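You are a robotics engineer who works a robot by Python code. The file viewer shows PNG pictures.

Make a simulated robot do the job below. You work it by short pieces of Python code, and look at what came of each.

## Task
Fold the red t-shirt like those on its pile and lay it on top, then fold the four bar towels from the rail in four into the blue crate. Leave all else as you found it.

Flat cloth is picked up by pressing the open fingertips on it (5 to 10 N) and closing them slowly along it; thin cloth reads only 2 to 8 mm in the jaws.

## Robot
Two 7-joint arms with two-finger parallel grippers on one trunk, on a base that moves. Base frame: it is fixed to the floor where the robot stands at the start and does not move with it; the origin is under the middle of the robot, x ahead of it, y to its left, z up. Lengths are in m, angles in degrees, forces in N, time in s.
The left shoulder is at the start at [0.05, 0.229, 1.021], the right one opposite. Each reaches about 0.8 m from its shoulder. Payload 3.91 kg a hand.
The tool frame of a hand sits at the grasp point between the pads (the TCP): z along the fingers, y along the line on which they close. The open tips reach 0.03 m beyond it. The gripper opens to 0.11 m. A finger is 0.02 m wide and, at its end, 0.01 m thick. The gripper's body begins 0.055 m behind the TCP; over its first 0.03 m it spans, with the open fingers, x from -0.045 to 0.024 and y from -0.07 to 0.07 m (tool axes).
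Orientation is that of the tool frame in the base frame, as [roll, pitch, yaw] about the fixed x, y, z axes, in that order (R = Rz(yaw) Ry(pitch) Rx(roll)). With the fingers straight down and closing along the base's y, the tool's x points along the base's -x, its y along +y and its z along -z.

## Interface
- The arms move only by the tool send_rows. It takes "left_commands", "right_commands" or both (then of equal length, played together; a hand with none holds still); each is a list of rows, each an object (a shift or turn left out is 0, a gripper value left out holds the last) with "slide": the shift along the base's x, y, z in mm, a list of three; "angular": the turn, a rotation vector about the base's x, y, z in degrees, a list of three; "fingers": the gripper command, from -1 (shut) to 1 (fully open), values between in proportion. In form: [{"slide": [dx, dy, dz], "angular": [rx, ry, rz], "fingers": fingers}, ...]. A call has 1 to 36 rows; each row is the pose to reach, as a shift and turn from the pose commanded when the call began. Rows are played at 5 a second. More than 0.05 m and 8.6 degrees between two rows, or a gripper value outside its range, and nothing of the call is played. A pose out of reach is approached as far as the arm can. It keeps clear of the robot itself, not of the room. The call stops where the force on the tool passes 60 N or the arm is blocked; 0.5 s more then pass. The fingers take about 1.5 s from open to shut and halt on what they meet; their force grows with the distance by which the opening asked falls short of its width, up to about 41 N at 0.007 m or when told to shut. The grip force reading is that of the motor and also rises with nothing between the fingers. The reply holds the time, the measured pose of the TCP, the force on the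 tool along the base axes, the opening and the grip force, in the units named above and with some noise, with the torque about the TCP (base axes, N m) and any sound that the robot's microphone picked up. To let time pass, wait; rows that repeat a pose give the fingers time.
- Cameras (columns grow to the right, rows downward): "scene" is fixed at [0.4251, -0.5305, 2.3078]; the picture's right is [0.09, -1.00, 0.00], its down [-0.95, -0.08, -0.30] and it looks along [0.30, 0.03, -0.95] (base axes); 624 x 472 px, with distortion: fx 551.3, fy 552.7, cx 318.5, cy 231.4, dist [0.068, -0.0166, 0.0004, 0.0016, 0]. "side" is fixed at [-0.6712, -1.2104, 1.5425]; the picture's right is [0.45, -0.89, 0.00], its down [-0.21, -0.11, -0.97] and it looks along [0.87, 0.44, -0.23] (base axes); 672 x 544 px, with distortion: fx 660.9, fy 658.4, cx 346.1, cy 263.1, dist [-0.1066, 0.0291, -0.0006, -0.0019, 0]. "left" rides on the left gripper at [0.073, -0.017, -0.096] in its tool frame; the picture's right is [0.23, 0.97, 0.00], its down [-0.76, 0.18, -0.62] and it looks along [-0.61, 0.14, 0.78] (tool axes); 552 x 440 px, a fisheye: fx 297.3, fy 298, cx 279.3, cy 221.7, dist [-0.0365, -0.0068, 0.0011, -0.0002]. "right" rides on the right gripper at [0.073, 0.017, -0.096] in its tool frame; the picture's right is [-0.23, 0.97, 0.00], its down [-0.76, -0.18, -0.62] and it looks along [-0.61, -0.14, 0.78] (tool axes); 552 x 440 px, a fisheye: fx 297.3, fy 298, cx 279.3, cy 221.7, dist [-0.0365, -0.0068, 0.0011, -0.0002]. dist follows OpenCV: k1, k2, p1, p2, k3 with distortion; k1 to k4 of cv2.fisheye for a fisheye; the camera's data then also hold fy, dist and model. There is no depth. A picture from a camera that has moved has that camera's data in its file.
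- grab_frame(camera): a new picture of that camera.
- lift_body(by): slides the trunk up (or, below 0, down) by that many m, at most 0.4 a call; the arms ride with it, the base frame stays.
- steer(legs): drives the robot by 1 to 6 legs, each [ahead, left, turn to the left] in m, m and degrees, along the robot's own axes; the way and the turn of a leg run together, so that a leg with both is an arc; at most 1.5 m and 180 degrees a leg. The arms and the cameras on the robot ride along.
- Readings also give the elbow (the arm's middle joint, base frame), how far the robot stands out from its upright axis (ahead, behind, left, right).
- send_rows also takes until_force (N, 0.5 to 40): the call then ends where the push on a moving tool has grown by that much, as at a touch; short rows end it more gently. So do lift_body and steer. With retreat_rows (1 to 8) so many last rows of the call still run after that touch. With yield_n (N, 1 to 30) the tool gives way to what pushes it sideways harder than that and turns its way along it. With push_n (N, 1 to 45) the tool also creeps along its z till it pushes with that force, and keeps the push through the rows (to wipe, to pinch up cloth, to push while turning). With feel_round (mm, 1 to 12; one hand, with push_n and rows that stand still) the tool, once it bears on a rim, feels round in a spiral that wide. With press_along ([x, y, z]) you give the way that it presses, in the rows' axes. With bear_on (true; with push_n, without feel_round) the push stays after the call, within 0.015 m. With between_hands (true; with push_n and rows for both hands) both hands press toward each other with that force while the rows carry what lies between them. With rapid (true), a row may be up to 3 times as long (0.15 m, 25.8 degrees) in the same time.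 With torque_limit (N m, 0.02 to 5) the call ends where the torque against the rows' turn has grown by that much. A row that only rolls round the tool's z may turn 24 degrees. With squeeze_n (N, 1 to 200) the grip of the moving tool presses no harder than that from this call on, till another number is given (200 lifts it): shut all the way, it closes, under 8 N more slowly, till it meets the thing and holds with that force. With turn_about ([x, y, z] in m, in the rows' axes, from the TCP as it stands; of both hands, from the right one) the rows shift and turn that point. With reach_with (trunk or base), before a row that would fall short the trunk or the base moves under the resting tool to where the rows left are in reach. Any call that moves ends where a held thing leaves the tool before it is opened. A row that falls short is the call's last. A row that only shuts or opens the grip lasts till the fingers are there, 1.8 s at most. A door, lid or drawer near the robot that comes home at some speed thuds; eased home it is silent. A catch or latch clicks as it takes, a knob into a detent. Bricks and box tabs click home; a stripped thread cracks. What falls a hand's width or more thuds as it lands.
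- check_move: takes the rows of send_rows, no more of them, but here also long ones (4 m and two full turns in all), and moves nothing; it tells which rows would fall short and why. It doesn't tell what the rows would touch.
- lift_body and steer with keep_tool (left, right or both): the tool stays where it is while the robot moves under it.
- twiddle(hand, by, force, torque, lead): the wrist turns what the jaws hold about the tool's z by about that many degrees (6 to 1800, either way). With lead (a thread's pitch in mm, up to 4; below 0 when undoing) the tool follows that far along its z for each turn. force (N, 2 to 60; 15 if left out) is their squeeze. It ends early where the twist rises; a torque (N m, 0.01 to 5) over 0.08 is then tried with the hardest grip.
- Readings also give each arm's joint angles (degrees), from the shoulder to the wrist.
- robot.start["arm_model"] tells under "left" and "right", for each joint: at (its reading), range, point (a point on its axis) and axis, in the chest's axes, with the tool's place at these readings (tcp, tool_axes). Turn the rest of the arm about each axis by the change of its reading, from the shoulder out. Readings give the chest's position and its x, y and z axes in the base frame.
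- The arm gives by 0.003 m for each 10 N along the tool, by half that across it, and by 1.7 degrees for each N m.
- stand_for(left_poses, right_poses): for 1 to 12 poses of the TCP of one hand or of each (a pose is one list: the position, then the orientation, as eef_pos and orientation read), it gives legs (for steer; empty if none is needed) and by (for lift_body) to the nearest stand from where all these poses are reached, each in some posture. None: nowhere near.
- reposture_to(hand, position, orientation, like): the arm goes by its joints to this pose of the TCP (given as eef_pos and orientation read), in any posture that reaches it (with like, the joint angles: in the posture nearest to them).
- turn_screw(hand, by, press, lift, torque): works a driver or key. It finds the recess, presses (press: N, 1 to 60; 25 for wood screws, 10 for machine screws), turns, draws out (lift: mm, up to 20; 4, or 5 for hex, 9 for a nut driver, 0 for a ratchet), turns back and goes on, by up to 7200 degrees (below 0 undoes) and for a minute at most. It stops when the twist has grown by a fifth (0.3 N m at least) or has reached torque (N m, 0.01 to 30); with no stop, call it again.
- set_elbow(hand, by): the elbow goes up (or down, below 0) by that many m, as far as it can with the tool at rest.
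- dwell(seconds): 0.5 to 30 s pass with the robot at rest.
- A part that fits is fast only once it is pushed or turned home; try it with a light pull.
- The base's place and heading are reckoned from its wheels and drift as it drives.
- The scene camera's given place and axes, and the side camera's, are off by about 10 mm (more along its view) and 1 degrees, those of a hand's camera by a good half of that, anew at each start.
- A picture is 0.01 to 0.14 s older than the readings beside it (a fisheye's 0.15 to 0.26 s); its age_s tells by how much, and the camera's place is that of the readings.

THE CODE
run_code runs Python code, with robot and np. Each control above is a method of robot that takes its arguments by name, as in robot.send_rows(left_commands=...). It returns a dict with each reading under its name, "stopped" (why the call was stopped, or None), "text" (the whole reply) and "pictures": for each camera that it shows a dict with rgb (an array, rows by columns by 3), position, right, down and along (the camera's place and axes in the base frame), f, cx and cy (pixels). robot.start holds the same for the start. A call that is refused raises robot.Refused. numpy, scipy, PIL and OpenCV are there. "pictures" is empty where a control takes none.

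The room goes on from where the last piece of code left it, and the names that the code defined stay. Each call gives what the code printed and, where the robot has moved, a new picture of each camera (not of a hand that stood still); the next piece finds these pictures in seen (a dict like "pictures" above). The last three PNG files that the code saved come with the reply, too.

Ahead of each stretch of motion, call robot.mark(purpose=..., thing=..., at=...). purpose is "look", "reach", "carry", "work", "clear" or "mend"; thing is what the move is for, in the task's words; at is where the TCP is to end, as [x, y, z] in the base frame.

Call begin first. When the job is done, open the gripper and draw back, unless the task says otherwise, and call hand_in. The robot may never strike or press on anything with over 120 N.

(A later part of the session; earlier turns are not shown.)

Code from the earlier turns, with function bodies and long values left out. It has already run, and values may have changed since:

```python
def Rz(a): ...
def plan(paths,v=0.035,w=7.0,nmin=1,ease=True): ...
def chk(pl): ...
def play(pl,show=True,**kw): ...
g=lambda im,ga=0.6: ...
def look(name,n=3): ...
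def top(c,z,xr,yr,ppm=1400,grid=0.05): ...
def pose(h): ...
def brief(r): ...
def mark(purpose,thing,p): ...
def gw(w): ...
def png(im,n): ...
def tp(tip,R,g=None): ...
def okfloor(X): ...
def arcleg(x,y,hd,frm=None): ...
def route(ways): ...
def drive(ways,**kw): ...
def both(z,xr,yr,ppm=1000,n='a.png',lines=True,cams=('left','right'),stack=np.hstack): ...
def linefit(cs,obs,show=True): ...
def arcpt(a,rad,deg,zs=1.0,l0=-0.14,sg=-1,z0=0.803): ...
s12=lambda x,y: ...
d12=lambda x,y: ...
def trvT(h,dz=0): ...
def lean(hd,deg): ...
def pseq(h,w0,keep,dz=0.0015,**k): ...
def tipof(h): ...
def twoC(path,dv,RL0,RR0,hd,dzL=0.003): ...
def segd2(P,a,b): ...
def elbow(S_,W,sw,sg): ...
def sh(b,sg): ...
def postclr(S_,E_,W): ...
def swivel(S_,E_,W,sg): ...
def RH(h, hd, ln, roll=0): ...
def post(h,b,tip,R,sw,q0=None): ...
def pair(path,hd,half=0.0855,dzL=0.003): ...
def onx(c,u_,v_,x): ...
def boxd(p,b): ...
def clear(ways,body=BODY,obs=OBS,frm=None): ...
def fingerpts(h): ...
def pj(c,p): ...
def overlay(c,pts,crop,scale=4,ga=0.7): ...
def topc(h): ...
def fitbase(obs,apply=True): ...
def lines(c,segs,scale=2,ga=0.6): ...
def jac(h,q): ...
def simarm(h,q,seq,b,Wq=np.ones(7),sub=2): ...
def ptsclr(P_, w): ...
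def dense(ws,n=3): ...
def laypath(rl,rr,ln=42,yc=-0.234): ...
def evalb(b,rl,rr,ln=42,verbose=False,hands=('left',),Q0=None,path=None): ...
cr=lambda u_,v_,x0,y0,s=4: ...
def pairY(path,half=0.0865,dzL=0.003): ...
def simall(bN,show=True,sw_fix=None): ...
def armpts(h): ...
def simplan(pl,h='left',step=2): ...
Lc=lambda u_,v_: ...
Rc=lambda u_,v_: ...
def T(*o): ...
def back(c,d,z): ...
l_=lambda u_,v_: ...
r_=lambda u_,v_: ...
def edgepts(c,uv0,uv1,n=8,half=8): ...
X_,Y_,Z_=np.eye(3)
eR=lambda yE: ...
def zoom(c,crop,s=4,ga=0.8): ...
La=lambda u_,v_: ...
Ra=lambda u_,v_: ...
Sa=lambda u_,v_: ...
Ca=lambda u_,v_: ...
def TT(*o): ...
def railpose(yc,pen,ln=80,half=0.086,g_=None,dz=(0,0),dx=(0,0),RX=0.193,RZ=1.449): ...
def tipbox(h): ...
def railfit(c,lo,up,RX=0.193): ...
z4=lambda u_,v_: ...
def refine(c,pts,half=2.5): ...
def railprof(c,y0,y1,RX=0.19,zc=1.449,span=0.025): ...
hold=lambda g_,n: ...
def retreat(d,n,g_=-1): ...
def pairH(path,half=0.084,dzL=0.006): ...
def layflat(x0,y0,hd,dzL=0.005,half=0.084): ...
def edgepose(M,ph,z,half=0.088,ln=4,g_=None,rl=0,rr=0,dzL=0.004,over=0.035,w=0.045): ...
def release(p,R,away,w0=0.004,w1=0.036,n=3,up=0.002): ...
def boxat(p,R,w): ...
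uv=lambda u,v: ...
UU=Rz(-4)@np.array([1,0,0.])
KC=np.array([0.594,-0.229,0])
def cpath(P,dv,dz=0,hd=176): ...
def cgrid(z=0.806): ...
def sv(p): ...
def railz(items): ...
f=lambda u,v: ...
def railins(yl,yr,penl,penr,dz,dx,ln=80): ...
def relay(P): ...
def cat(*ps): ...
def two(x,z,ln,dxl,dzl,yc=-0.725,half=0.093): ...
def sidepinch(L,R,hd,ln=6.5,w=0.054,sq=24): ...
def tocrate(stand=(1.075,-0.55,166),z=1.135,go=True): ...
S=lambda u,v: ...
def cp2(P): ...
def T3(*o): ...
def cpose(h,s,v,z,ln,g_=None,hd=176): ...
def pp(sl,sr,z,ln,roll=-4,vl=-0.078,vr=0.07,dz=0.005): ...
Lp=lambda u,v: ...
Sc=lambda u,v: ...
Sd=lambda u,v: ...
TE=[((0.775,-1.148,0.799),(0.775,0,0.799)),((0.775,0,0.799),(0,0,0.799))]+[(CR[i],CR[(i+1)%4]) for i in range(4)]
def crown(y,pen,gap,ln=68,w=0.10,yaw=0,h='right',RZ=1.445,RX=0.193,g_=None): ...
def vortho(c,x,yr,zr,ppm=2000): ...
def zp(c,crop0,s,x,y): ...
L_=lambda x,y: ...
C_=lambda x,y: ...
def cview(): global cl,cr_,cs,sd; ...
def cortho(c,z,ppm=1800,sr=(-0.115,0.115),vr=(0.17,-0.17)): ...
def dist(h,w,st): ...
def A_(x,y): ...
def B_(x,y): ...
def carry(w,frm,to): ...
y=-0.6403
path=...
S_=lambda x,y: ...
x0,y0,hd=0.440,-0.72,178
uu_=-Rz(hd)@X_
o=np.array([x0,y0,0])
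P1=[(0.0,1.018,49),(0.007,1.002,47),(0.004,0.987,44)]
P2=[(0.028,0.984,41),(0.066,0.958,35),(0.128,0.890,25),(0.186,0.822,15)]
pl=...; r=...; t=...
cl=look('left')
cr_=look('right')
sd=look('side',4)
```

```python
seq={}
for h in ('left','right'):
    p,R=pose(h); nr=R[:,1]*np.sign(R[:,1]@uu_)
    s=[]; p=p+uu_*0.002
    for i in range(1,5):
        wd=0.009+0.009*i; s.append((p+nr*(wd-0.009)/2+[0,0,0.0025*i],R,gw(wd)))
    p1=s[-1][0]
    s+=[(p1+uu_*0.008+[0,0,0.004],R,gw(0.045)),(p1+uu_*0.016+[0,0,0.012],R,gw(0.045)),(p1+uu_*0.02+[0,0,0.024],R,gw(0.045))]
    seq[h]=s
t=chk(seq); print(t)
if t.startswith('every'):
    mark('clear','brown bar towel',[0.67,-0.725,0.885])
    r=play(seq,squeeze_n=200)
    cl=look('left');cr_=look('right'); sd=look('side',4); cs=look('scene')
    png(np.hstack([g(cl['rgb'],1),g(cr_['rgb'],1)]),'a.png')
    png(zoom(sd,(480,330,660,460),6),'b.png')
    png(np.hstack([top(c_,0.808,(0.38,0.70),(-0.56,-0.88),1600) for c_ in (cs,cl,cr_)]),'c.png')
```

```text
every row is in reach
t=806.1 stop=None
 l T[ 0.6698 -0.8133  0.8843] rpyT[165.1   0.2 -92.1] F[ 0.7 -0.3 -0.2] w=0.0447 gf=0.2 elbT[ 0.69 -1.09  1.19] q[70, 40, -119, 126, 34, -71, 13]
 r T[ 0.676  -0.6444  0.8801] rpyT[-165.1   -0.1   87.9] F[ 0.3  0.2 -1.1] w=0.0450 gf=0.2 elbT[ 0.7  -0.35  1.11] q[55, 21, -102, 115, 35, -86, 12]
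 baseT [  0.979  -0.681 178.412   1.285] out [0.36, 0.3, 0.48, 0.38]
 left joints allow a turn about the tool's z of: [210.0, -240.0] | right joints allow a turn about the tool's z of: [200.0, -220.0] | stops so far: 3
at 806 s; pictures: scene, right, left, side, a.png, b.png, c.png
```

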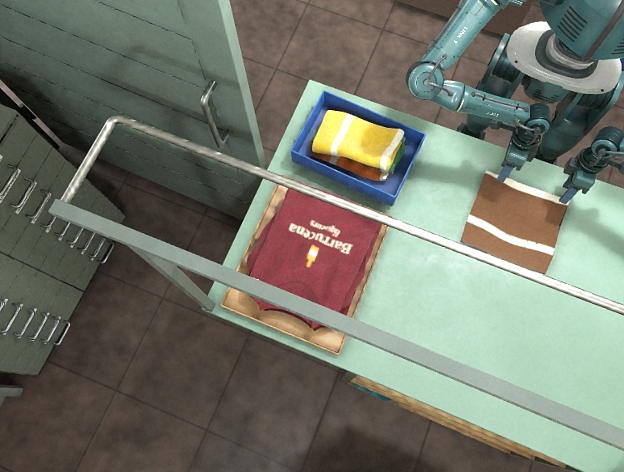

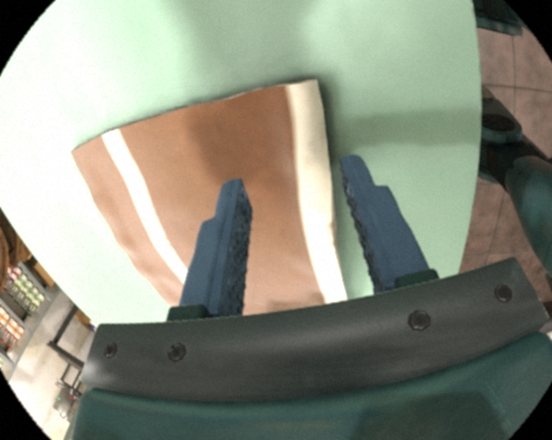

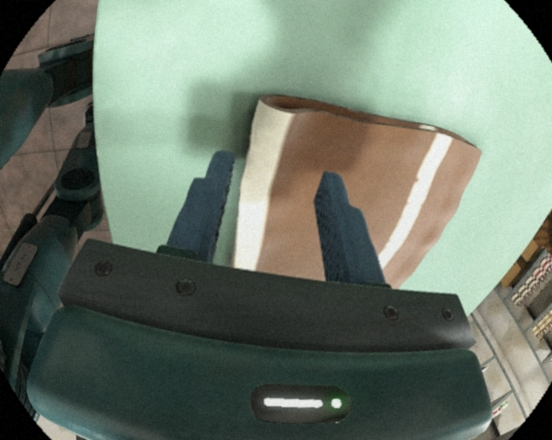

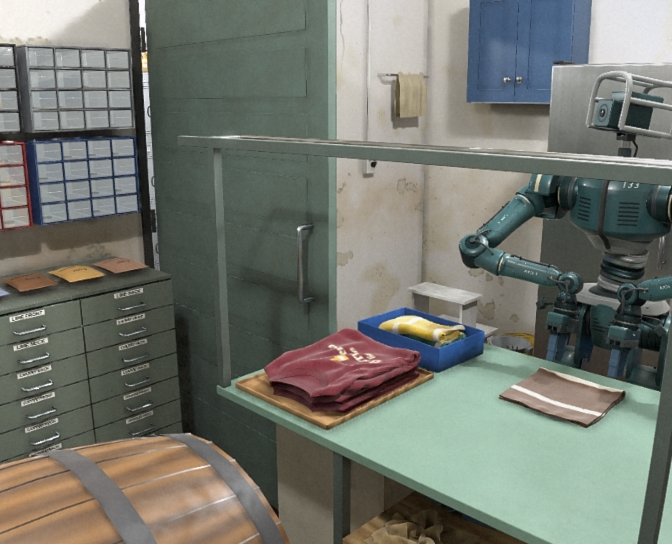

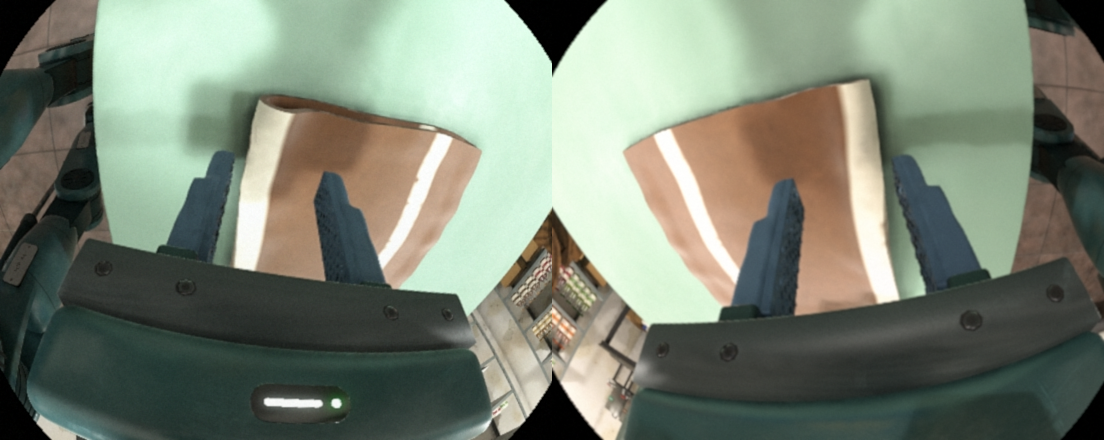

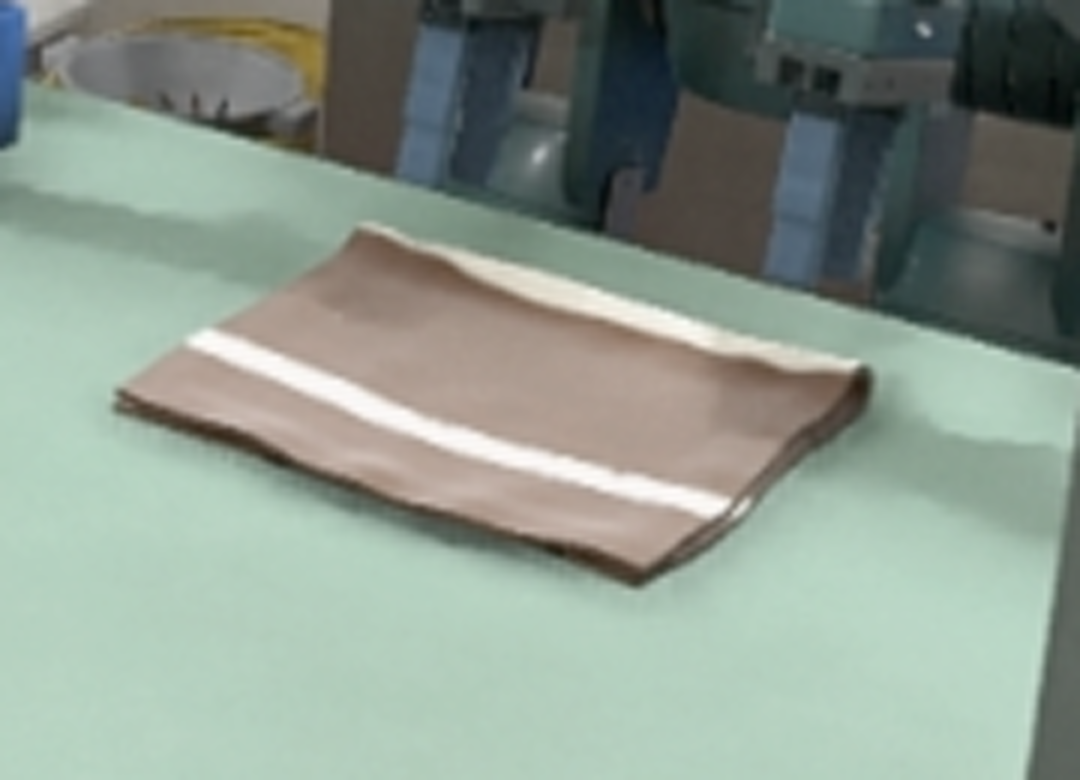

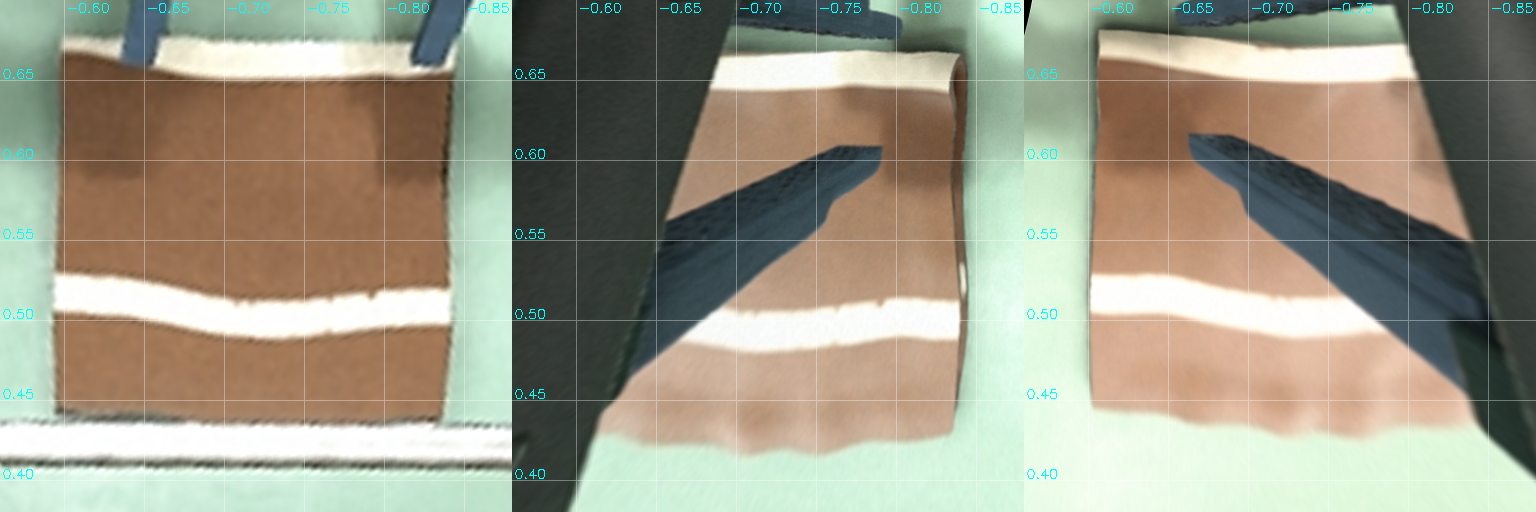

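```python
c0=(tipof('left')+tipof('right'))/2; M=(0.561,-0.600)
E=edgepose(M,270,0.845,g_=gw(0.054),ln=7,over=0.04,w=0.054)
mid=(c0+E[0])/2
path=[(c0+[-0.008,0.010,0.012],6,gw(0.054),0,0,188),(mid+[0,0,0.025],4,gw(0.054),0,0,228),E]
pl=plan(pairY(path,0.081,0.005),v=0.03,w=7.5); t=chk(pl); print(len(pl['left']),t)
simplan(pl,'left',7); simplan(pl,'right',7)
```

```text
15 every row is in reach
l 0 [  71.   40. -118.  126.   39.  -71.   14.] [ 0.685 -1.086  1.194] [ 0.71 -0.81  1.07] 96 [1.169 1.189 1.186 0.998 0.971 1.067]
l 7 [  65.   25. -102.  116.   56.  -84.   54.] [ 0.66  -1.012  1.157] [ 0.68 -0.72  1.1 ] 82 [1.169 1.118 1.111 0.91  0.911 0.999]
l 14 [ 57.   0. -94.  84.  57. -90.  89.] [ 0.665 -0.883  1.113] [ 0.64 -0.59  1.07] 69 [1.169 1.015 1.008 0.788 0.789 0.855]
r 0 [  56.   22. -101.  114.   39.  -85.    7.] [ 0.695 -0.347  1.118] [ 0.71 -0.64  1.07] 74 
r 7 [  70.   24. -100.   95.   67.  -71.  -61.] [ 0.667 -0.335  1.18 ] [ 0.57 -0.61  1.09] 88 
r 14 [  69.   17.  -99.   69.   80.  -63. -127.] [ 0.656 -0.37   1.175] [ 0.48 -0.59  1.06] 91
at 806 s; pictures: scene, side
```

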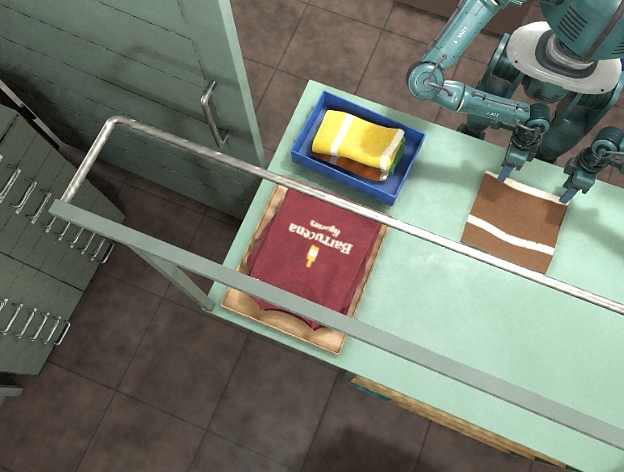

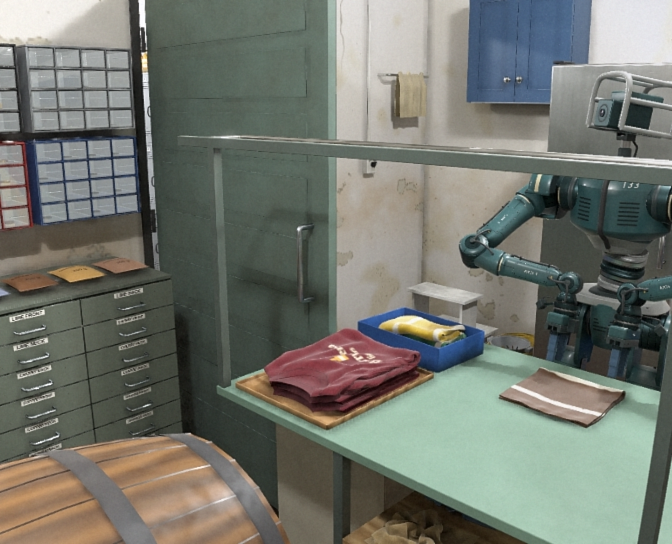

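```python
mark('reach','brown bar towel',[0.561,-0.614,0.835])
r=play(pl)
cl=look('left');cr_=look('right'); cs=look('scene')
png(np.hstack([zoom(cl,(180,60,380,290),3.5,0.9),zoom(cr_,(200,60,400,290),3.5,1.0)]),'a.png')
png(np.hstack([top(c_,0.806,(0.40,0.72),(-0.54,-0.72),2400,0.02) for c_ in (cl,cr_)]),'c.png')
print(tipof('left'),tipof('right'))
```

```text
t=809.6 stop=None
 l T[ 0.642  -0.6094  0.8796] rpyT[172.7   0.    0.1] F[ 0.2  0.1 -0.6] w=0.0537 gf=0.0 elbT[ 0.67 -0.88  1.11] q[56, 0, -94, 84, 56, -91, 89]
 r T[ 0.4796 -0.6093  0.875 ] rpyT[-173.1   -0.1 -180. ] F[ 0.6  0.9 -0.8] w=0.0540 gf=0.1 elbT[ 0.66 -0.37  1.17] q[69, 17, -99, 69, 80, -64, -127]
 baseT [  0.979  -0.681 178.412   1.285] out [0.6, 0.3, 0.3, 0.37]
 left joints allow a turn about the tool's z of: [270.0, -110.0] | right joints allow a turn about the tool's z of: [320.0, -40.0] | stops so far: 3
[ 0.642  -0.6132  0.8498] [ 0.4795 -0.6129  0.8452]
at 810 s; pictures: scene, right, left, side, a.png, c.png
```

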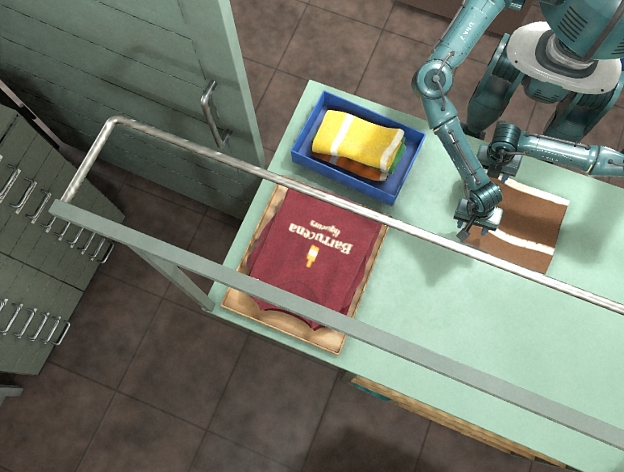

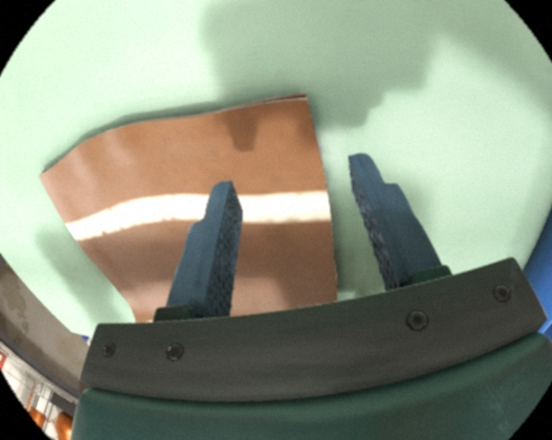

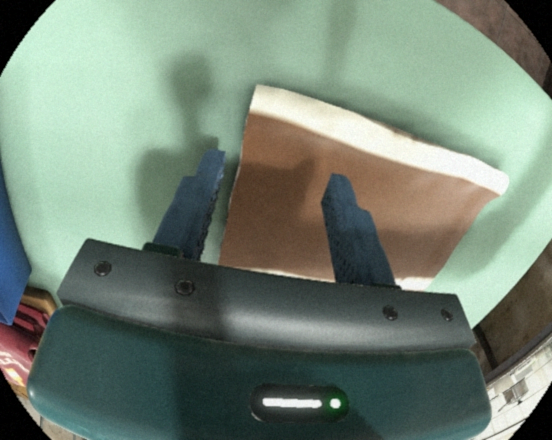

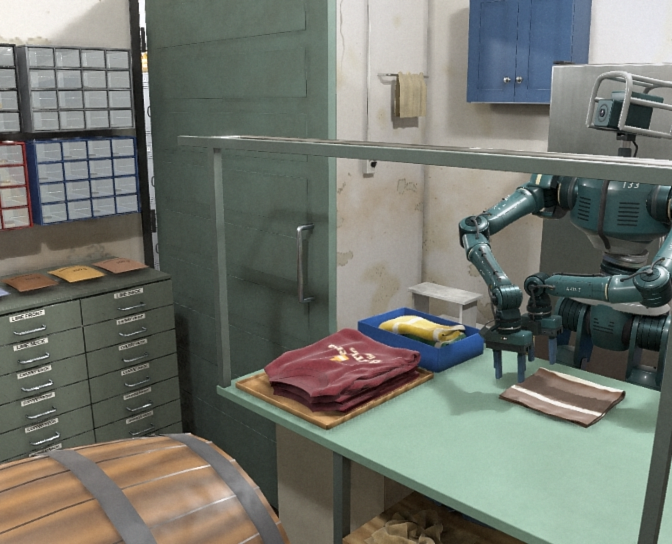

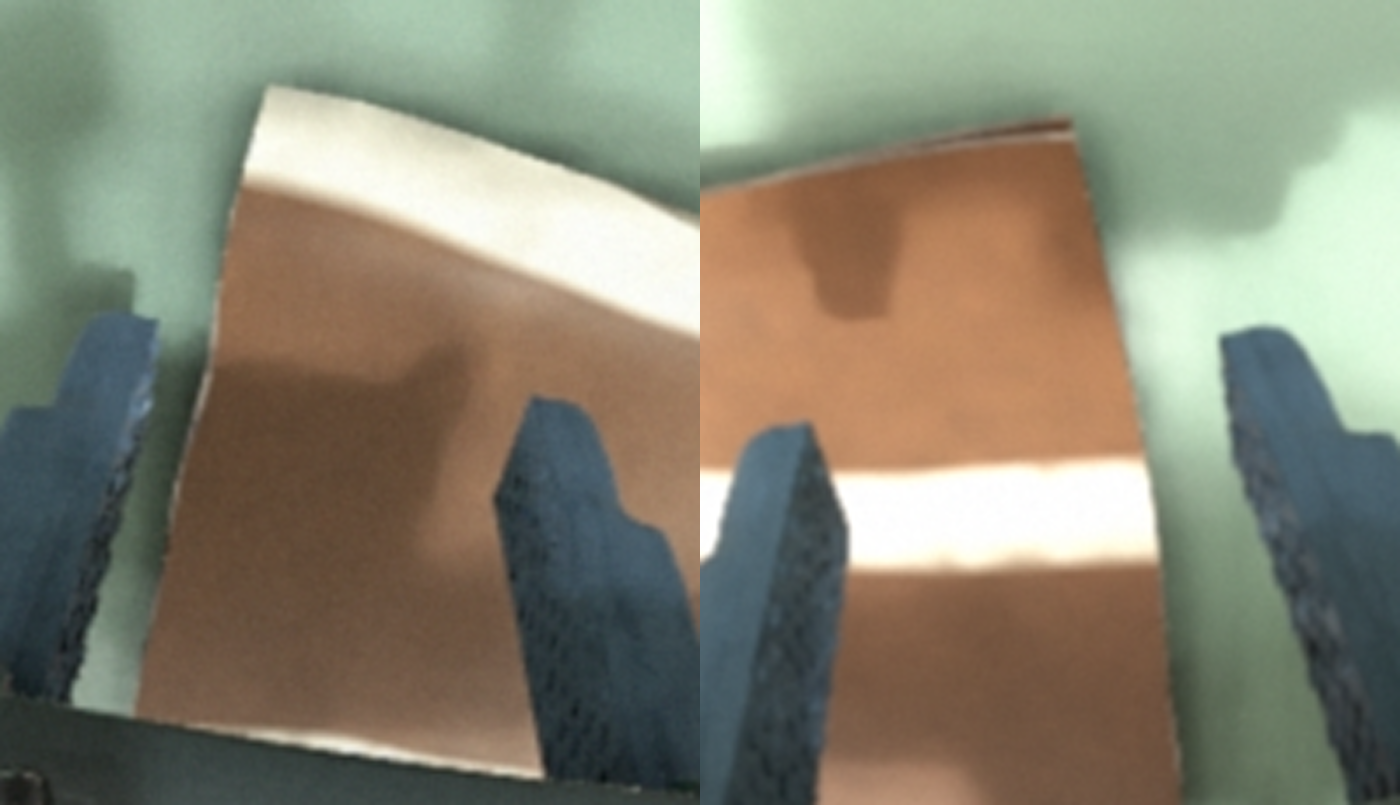

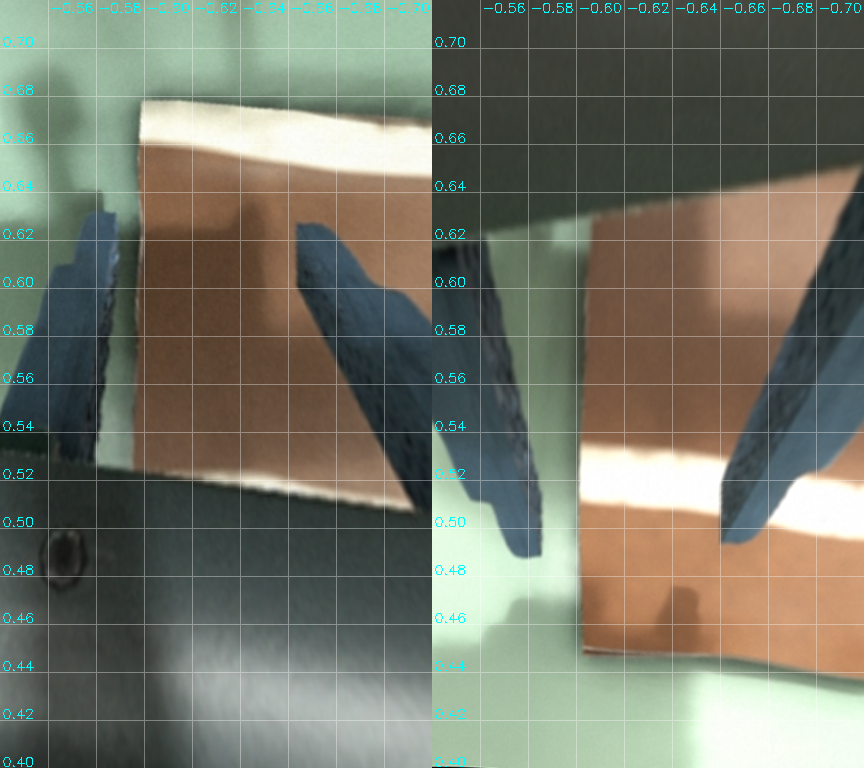

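```python
w=0.054; hd=271.5
TL=tp([0.641,-0.614,0.812],RH('left',hd,6.5),gw(w)); TR=tp([0.484,-0.6205,0.807],RH('right',hd,5.8),gw(w))
r=play(plan({'left':[TL],'right':[TR]},v=0.02),show=False)
if not r['stopped']:
    k=Rz(hd)@X_
    r=play({h:pseq(h,w,k,dz=0.001,n=11,pre=4,post=3) for h in ('left','right')},push_n=8,squeeze_n=24)
else: brief(r)
print(tipof('left'),tipof('right'))
cl=look('left',4);cr_=look('right',4); sd=look('side',5)
png(np.hstack([zoom(cl,(215,100,345,290),5,0.8),zoom(cr_,(215,100,345,290),5,0.9)]),'d.png')
png(zoom(sd,(488,355,578,415),12,0.8),'e.png')
```

```text
t=814.3 stop=None
 l T[ 0.6422 -0.6336  0.8386] rpyT[173.8   0.3   1.5] F[-0.4  2.6  7.8] w=0.0096 gf=21.8 elbT[ 0.68 -0.9   1.09] q[52, 4, -95, 83, 52, -86, 88]
 r T[ 0.4842 -0.6425  0.8349] rpyT[-173.8    0.3 -178.7] F[1.5 3.8 7.9] w=0.0102 gf=22.1 elbT[ 0.66 -0.41  1.15] q[64, 9, -99, 59, 78, -62, -130]
 baseT [  0.98   -0.68  178.412   1.286] out [0.6, 0.3, 0.3, 0.33]
 left joints allow a turn about the tool's z of: [270.0, -110.0] | right joints allow a turn about the tool's z of: [310.0, -40.0] | stops so far: 3
[ 0.6421 -0.6368  0.8088] [ 0.4844 -0.6458  0.8051]
at 814 s; pictures: scene, right, left, side, d.png, e.png
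```

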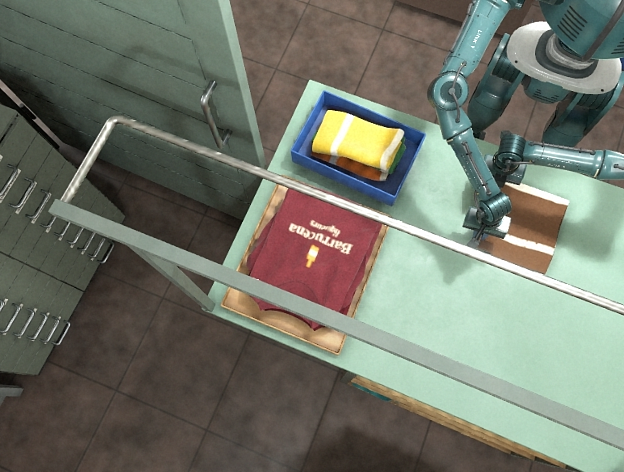

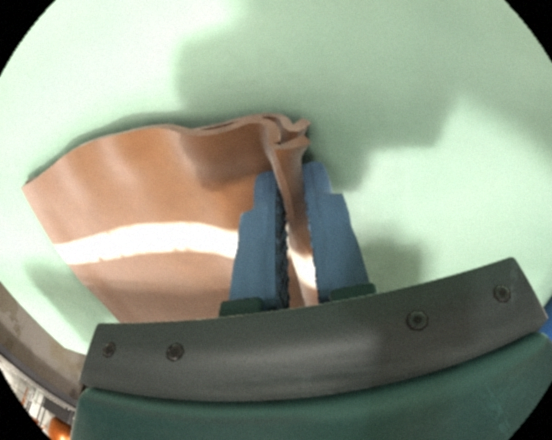

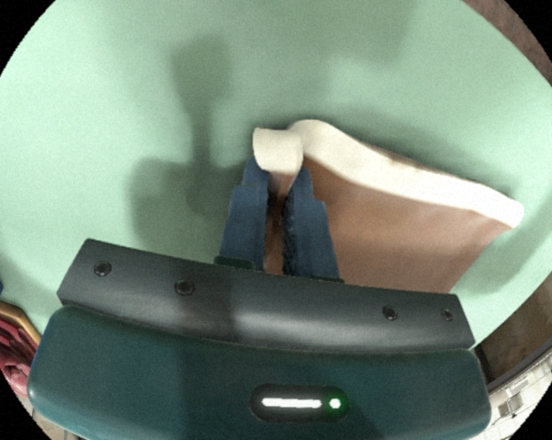

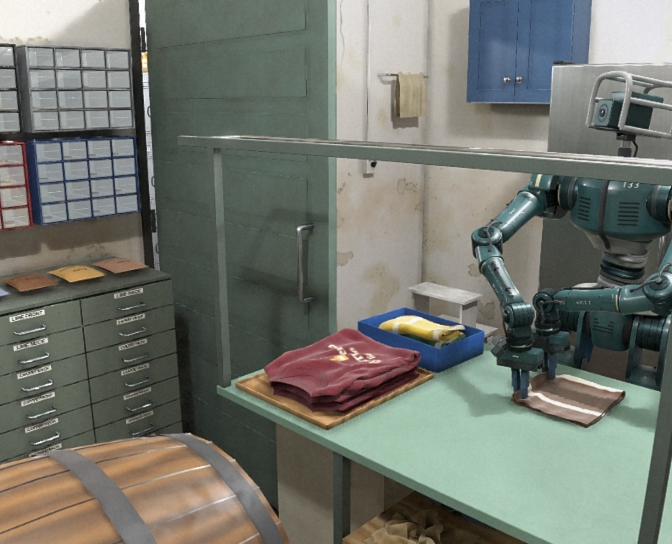

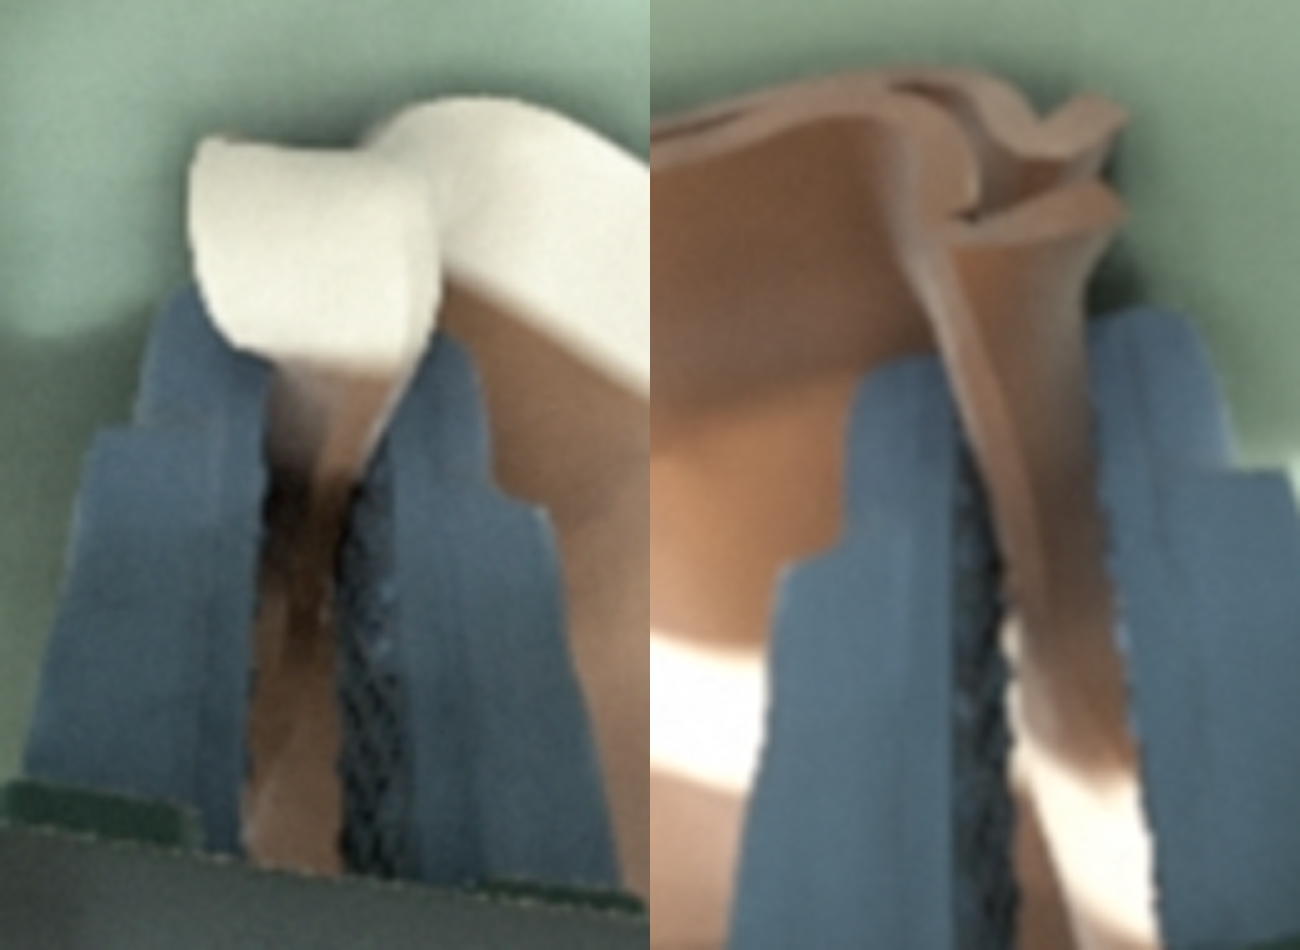

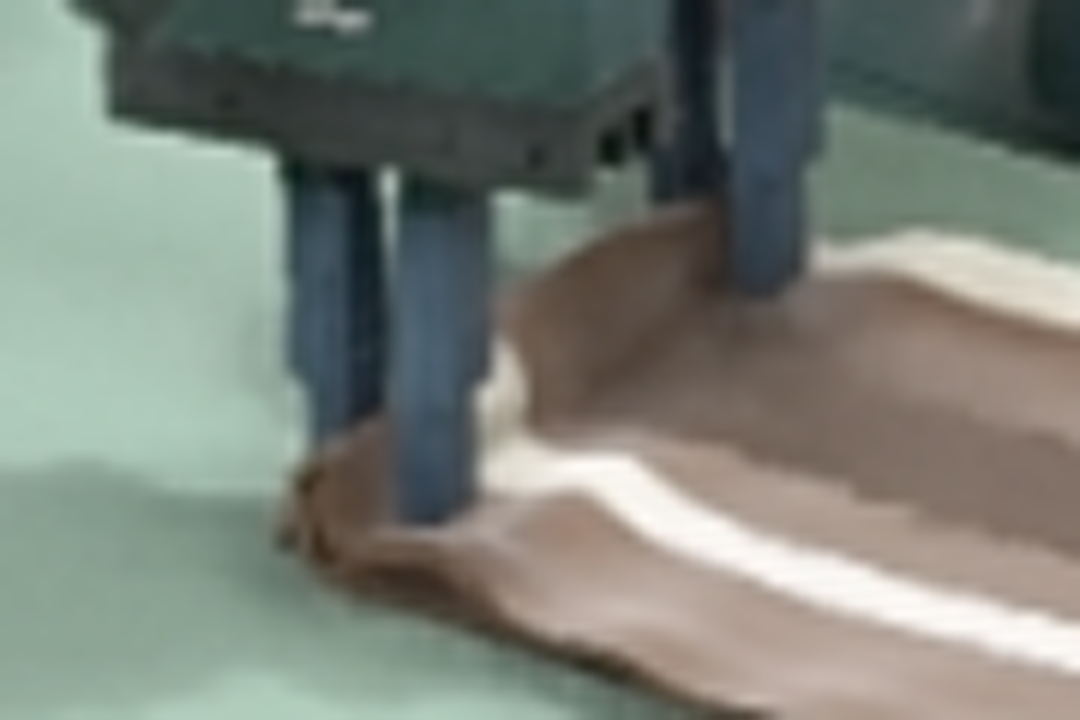

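```python
mark('carry','brown bar towel',KC+UU*0.06+[0,0,1.18])
paths={}
for h in ('left','right'):
    p,R=pose(h); dx=0.001 if h=='right' else 0; paths[h]=[(p+[dx,-0.004,0.03],R,None),(p+[dx,-0.018,0.085],R,None)]
r=play(plan(paths,v=0.02))
cl=look('left',2);cr_=look('right',2)
png(np.hstack([zoom(cl,(180,60,400,290),3,0.9),zoom(cr_,(140,60,360,290),3,0.9)]),'d.png')
if not r['stopped'] and min(r['left_gripper_width'],r['right_gripper_width'])>0.006:
    half=tocrate(stand=(1.075,-0.552,166),z=1.15,go=False)
```

```text
t=815.9 stop=None
 l T[ 0.6414 -0.6549  0.9202] rpyT[173.8  -0.2   1.3] F[ 0.2  0.  -0.6] w=0.0078 gf=24.0 elbT[ 0.66 -0.93  1.12] q[59, 10, -90, 98, 59, -95, 91]
 r T[ 0.4855 -0.6607  0.9161] rpyT[-174.3    0.1 -178.7] F[ 0.2  0.7 -0.9] w=0.0087 gf=22.5 elbT[ 0.65 -0.4   1.18] q[71, 11, -96, 70, 79, -71, -122]
 baseT [  0.979  -0.681 178.412   1.285] out [0.6, 0.3, 0.31, 0.34]
 left joints allow a turn about the tool's z of: [270.0, -100.0] | right joints allow a turn about the tool's z of: [300.0, -50.0] | stops so far: 3
[ 0.5636 -0.6609  0.8883] 0.07802694884368856 [ 0.509  -0.4583  1.15  ] 188.4123055911624 17 every row is in reach
(1.075, -0.552, 166) [ -0.08  -0.14 -12.41] {'legF': (0.175, 0), 'ped': (0.018, 0), 'handle': (0.075, 0)}
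at 816 s; pictures: scene, right, left, side, d.png
```

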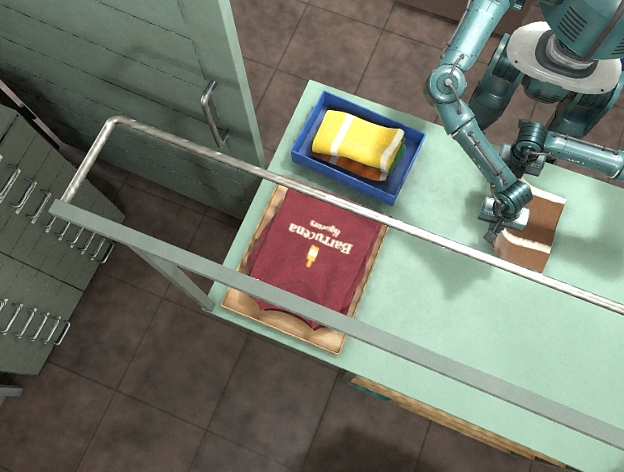

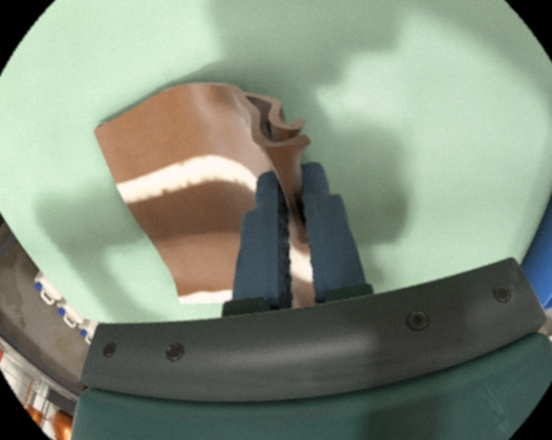

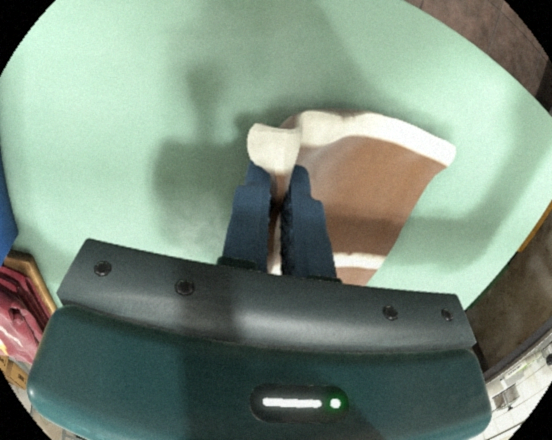

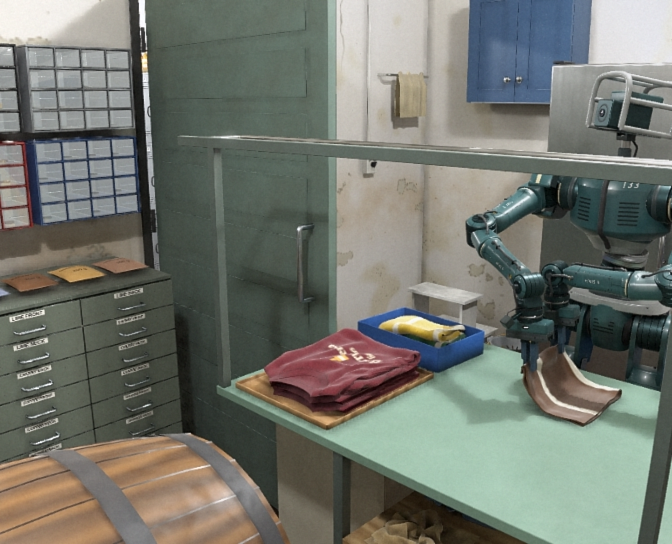

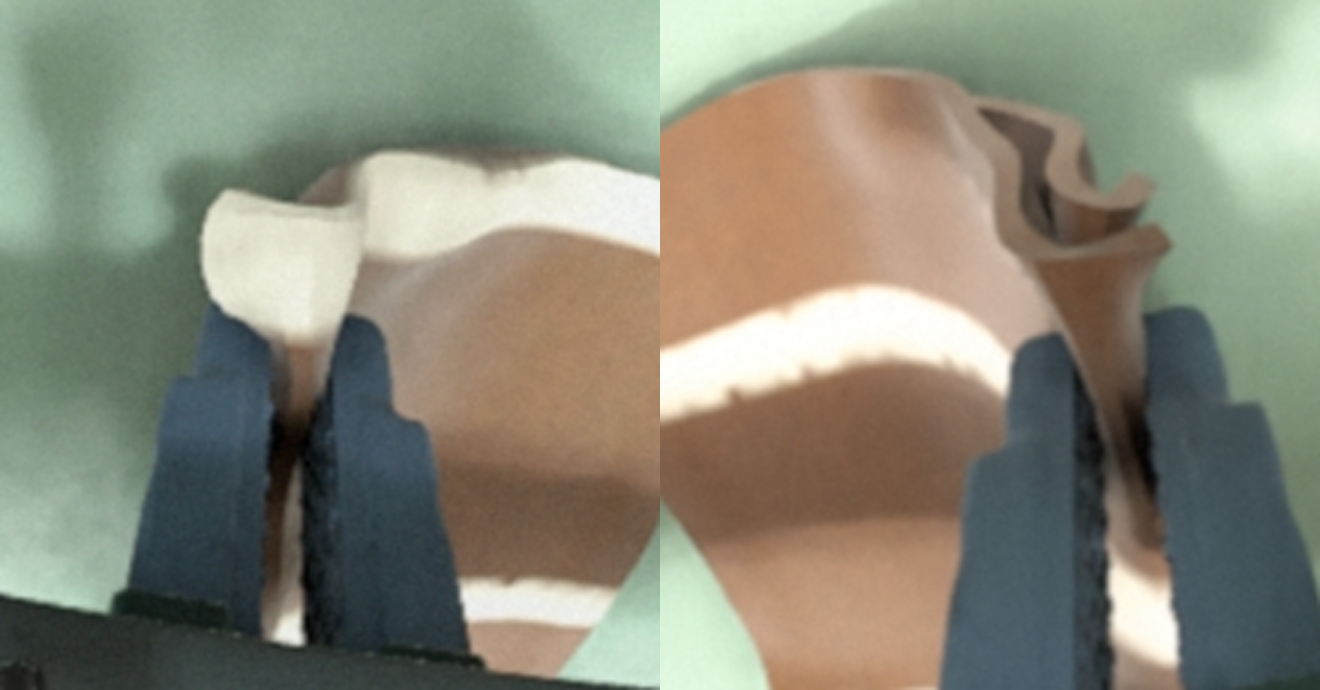

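```python
half=tocrate(stand=(1.078,-0.556,166),z=1.15,go=True)
cl=look('left',4);cr_=look('right',4); sd=look('side',4); cs=look('scene')
png(np.hstack([lines(cl,TE,1.6,0.9),lines(cr_,TE,1.6,0.9)]),'a.png')
png(zoom(sd,(350,220,510,380),6,0.7),'b.png')
png(zoom(cs,(300,35,440,195),6,0.9),'e.png')
print(sv(tipof('left')),sv(tipof('right')))
```

```text
[ 0.5636 -0.6609  0.8883] 0.07802694884368856 [ 0.5052 -0.455   1.15  ] 188.4123055911624 17 every row is in reach
(1.078, -0.556, 166) [ -0.08  -0.14 -12.41] {'legF': (0.175, 0), 'ped': (0.021, 0), 'handle': (0.08, 0)}
None 0.0072 0.0084
[[-0.081, -0.137, -12.412]]
odo vs commanded [-0.002 -0.001  0.027]
t=822.1 stop=None
 l T[ 0.6637 -0.3101  1.1834] rpyT[175.    0.1 -94. ] F[ 0.5  0.1 -0.2] w=0.0072 gf=22.0 elbT[ 0.71 -0.61  1.33] q[98, -13, -83, 60, 89, -97, -7]
 r T[ 0.6752 -0.1552  1.1795] rpyT[-174.6    0.1   86. ] F[ 0.9  0.8 -0.7] w=0.0078 gf=29.5 elbT[ 0.96 -0.04  1.31] q[96, 56, -83, 97, 92, -97, -59]
 baseT [  1.08   -0.555 165.973   1.285] out [0.54, 0.3, 0.3, 0.54]
 stops so far: 3
[ 0.0726 -0.076   1.1535] [0.073  0.0792 1.1496]
at 826 s; pictures: scene, right, left, side, a.png, b.png, e.png
```

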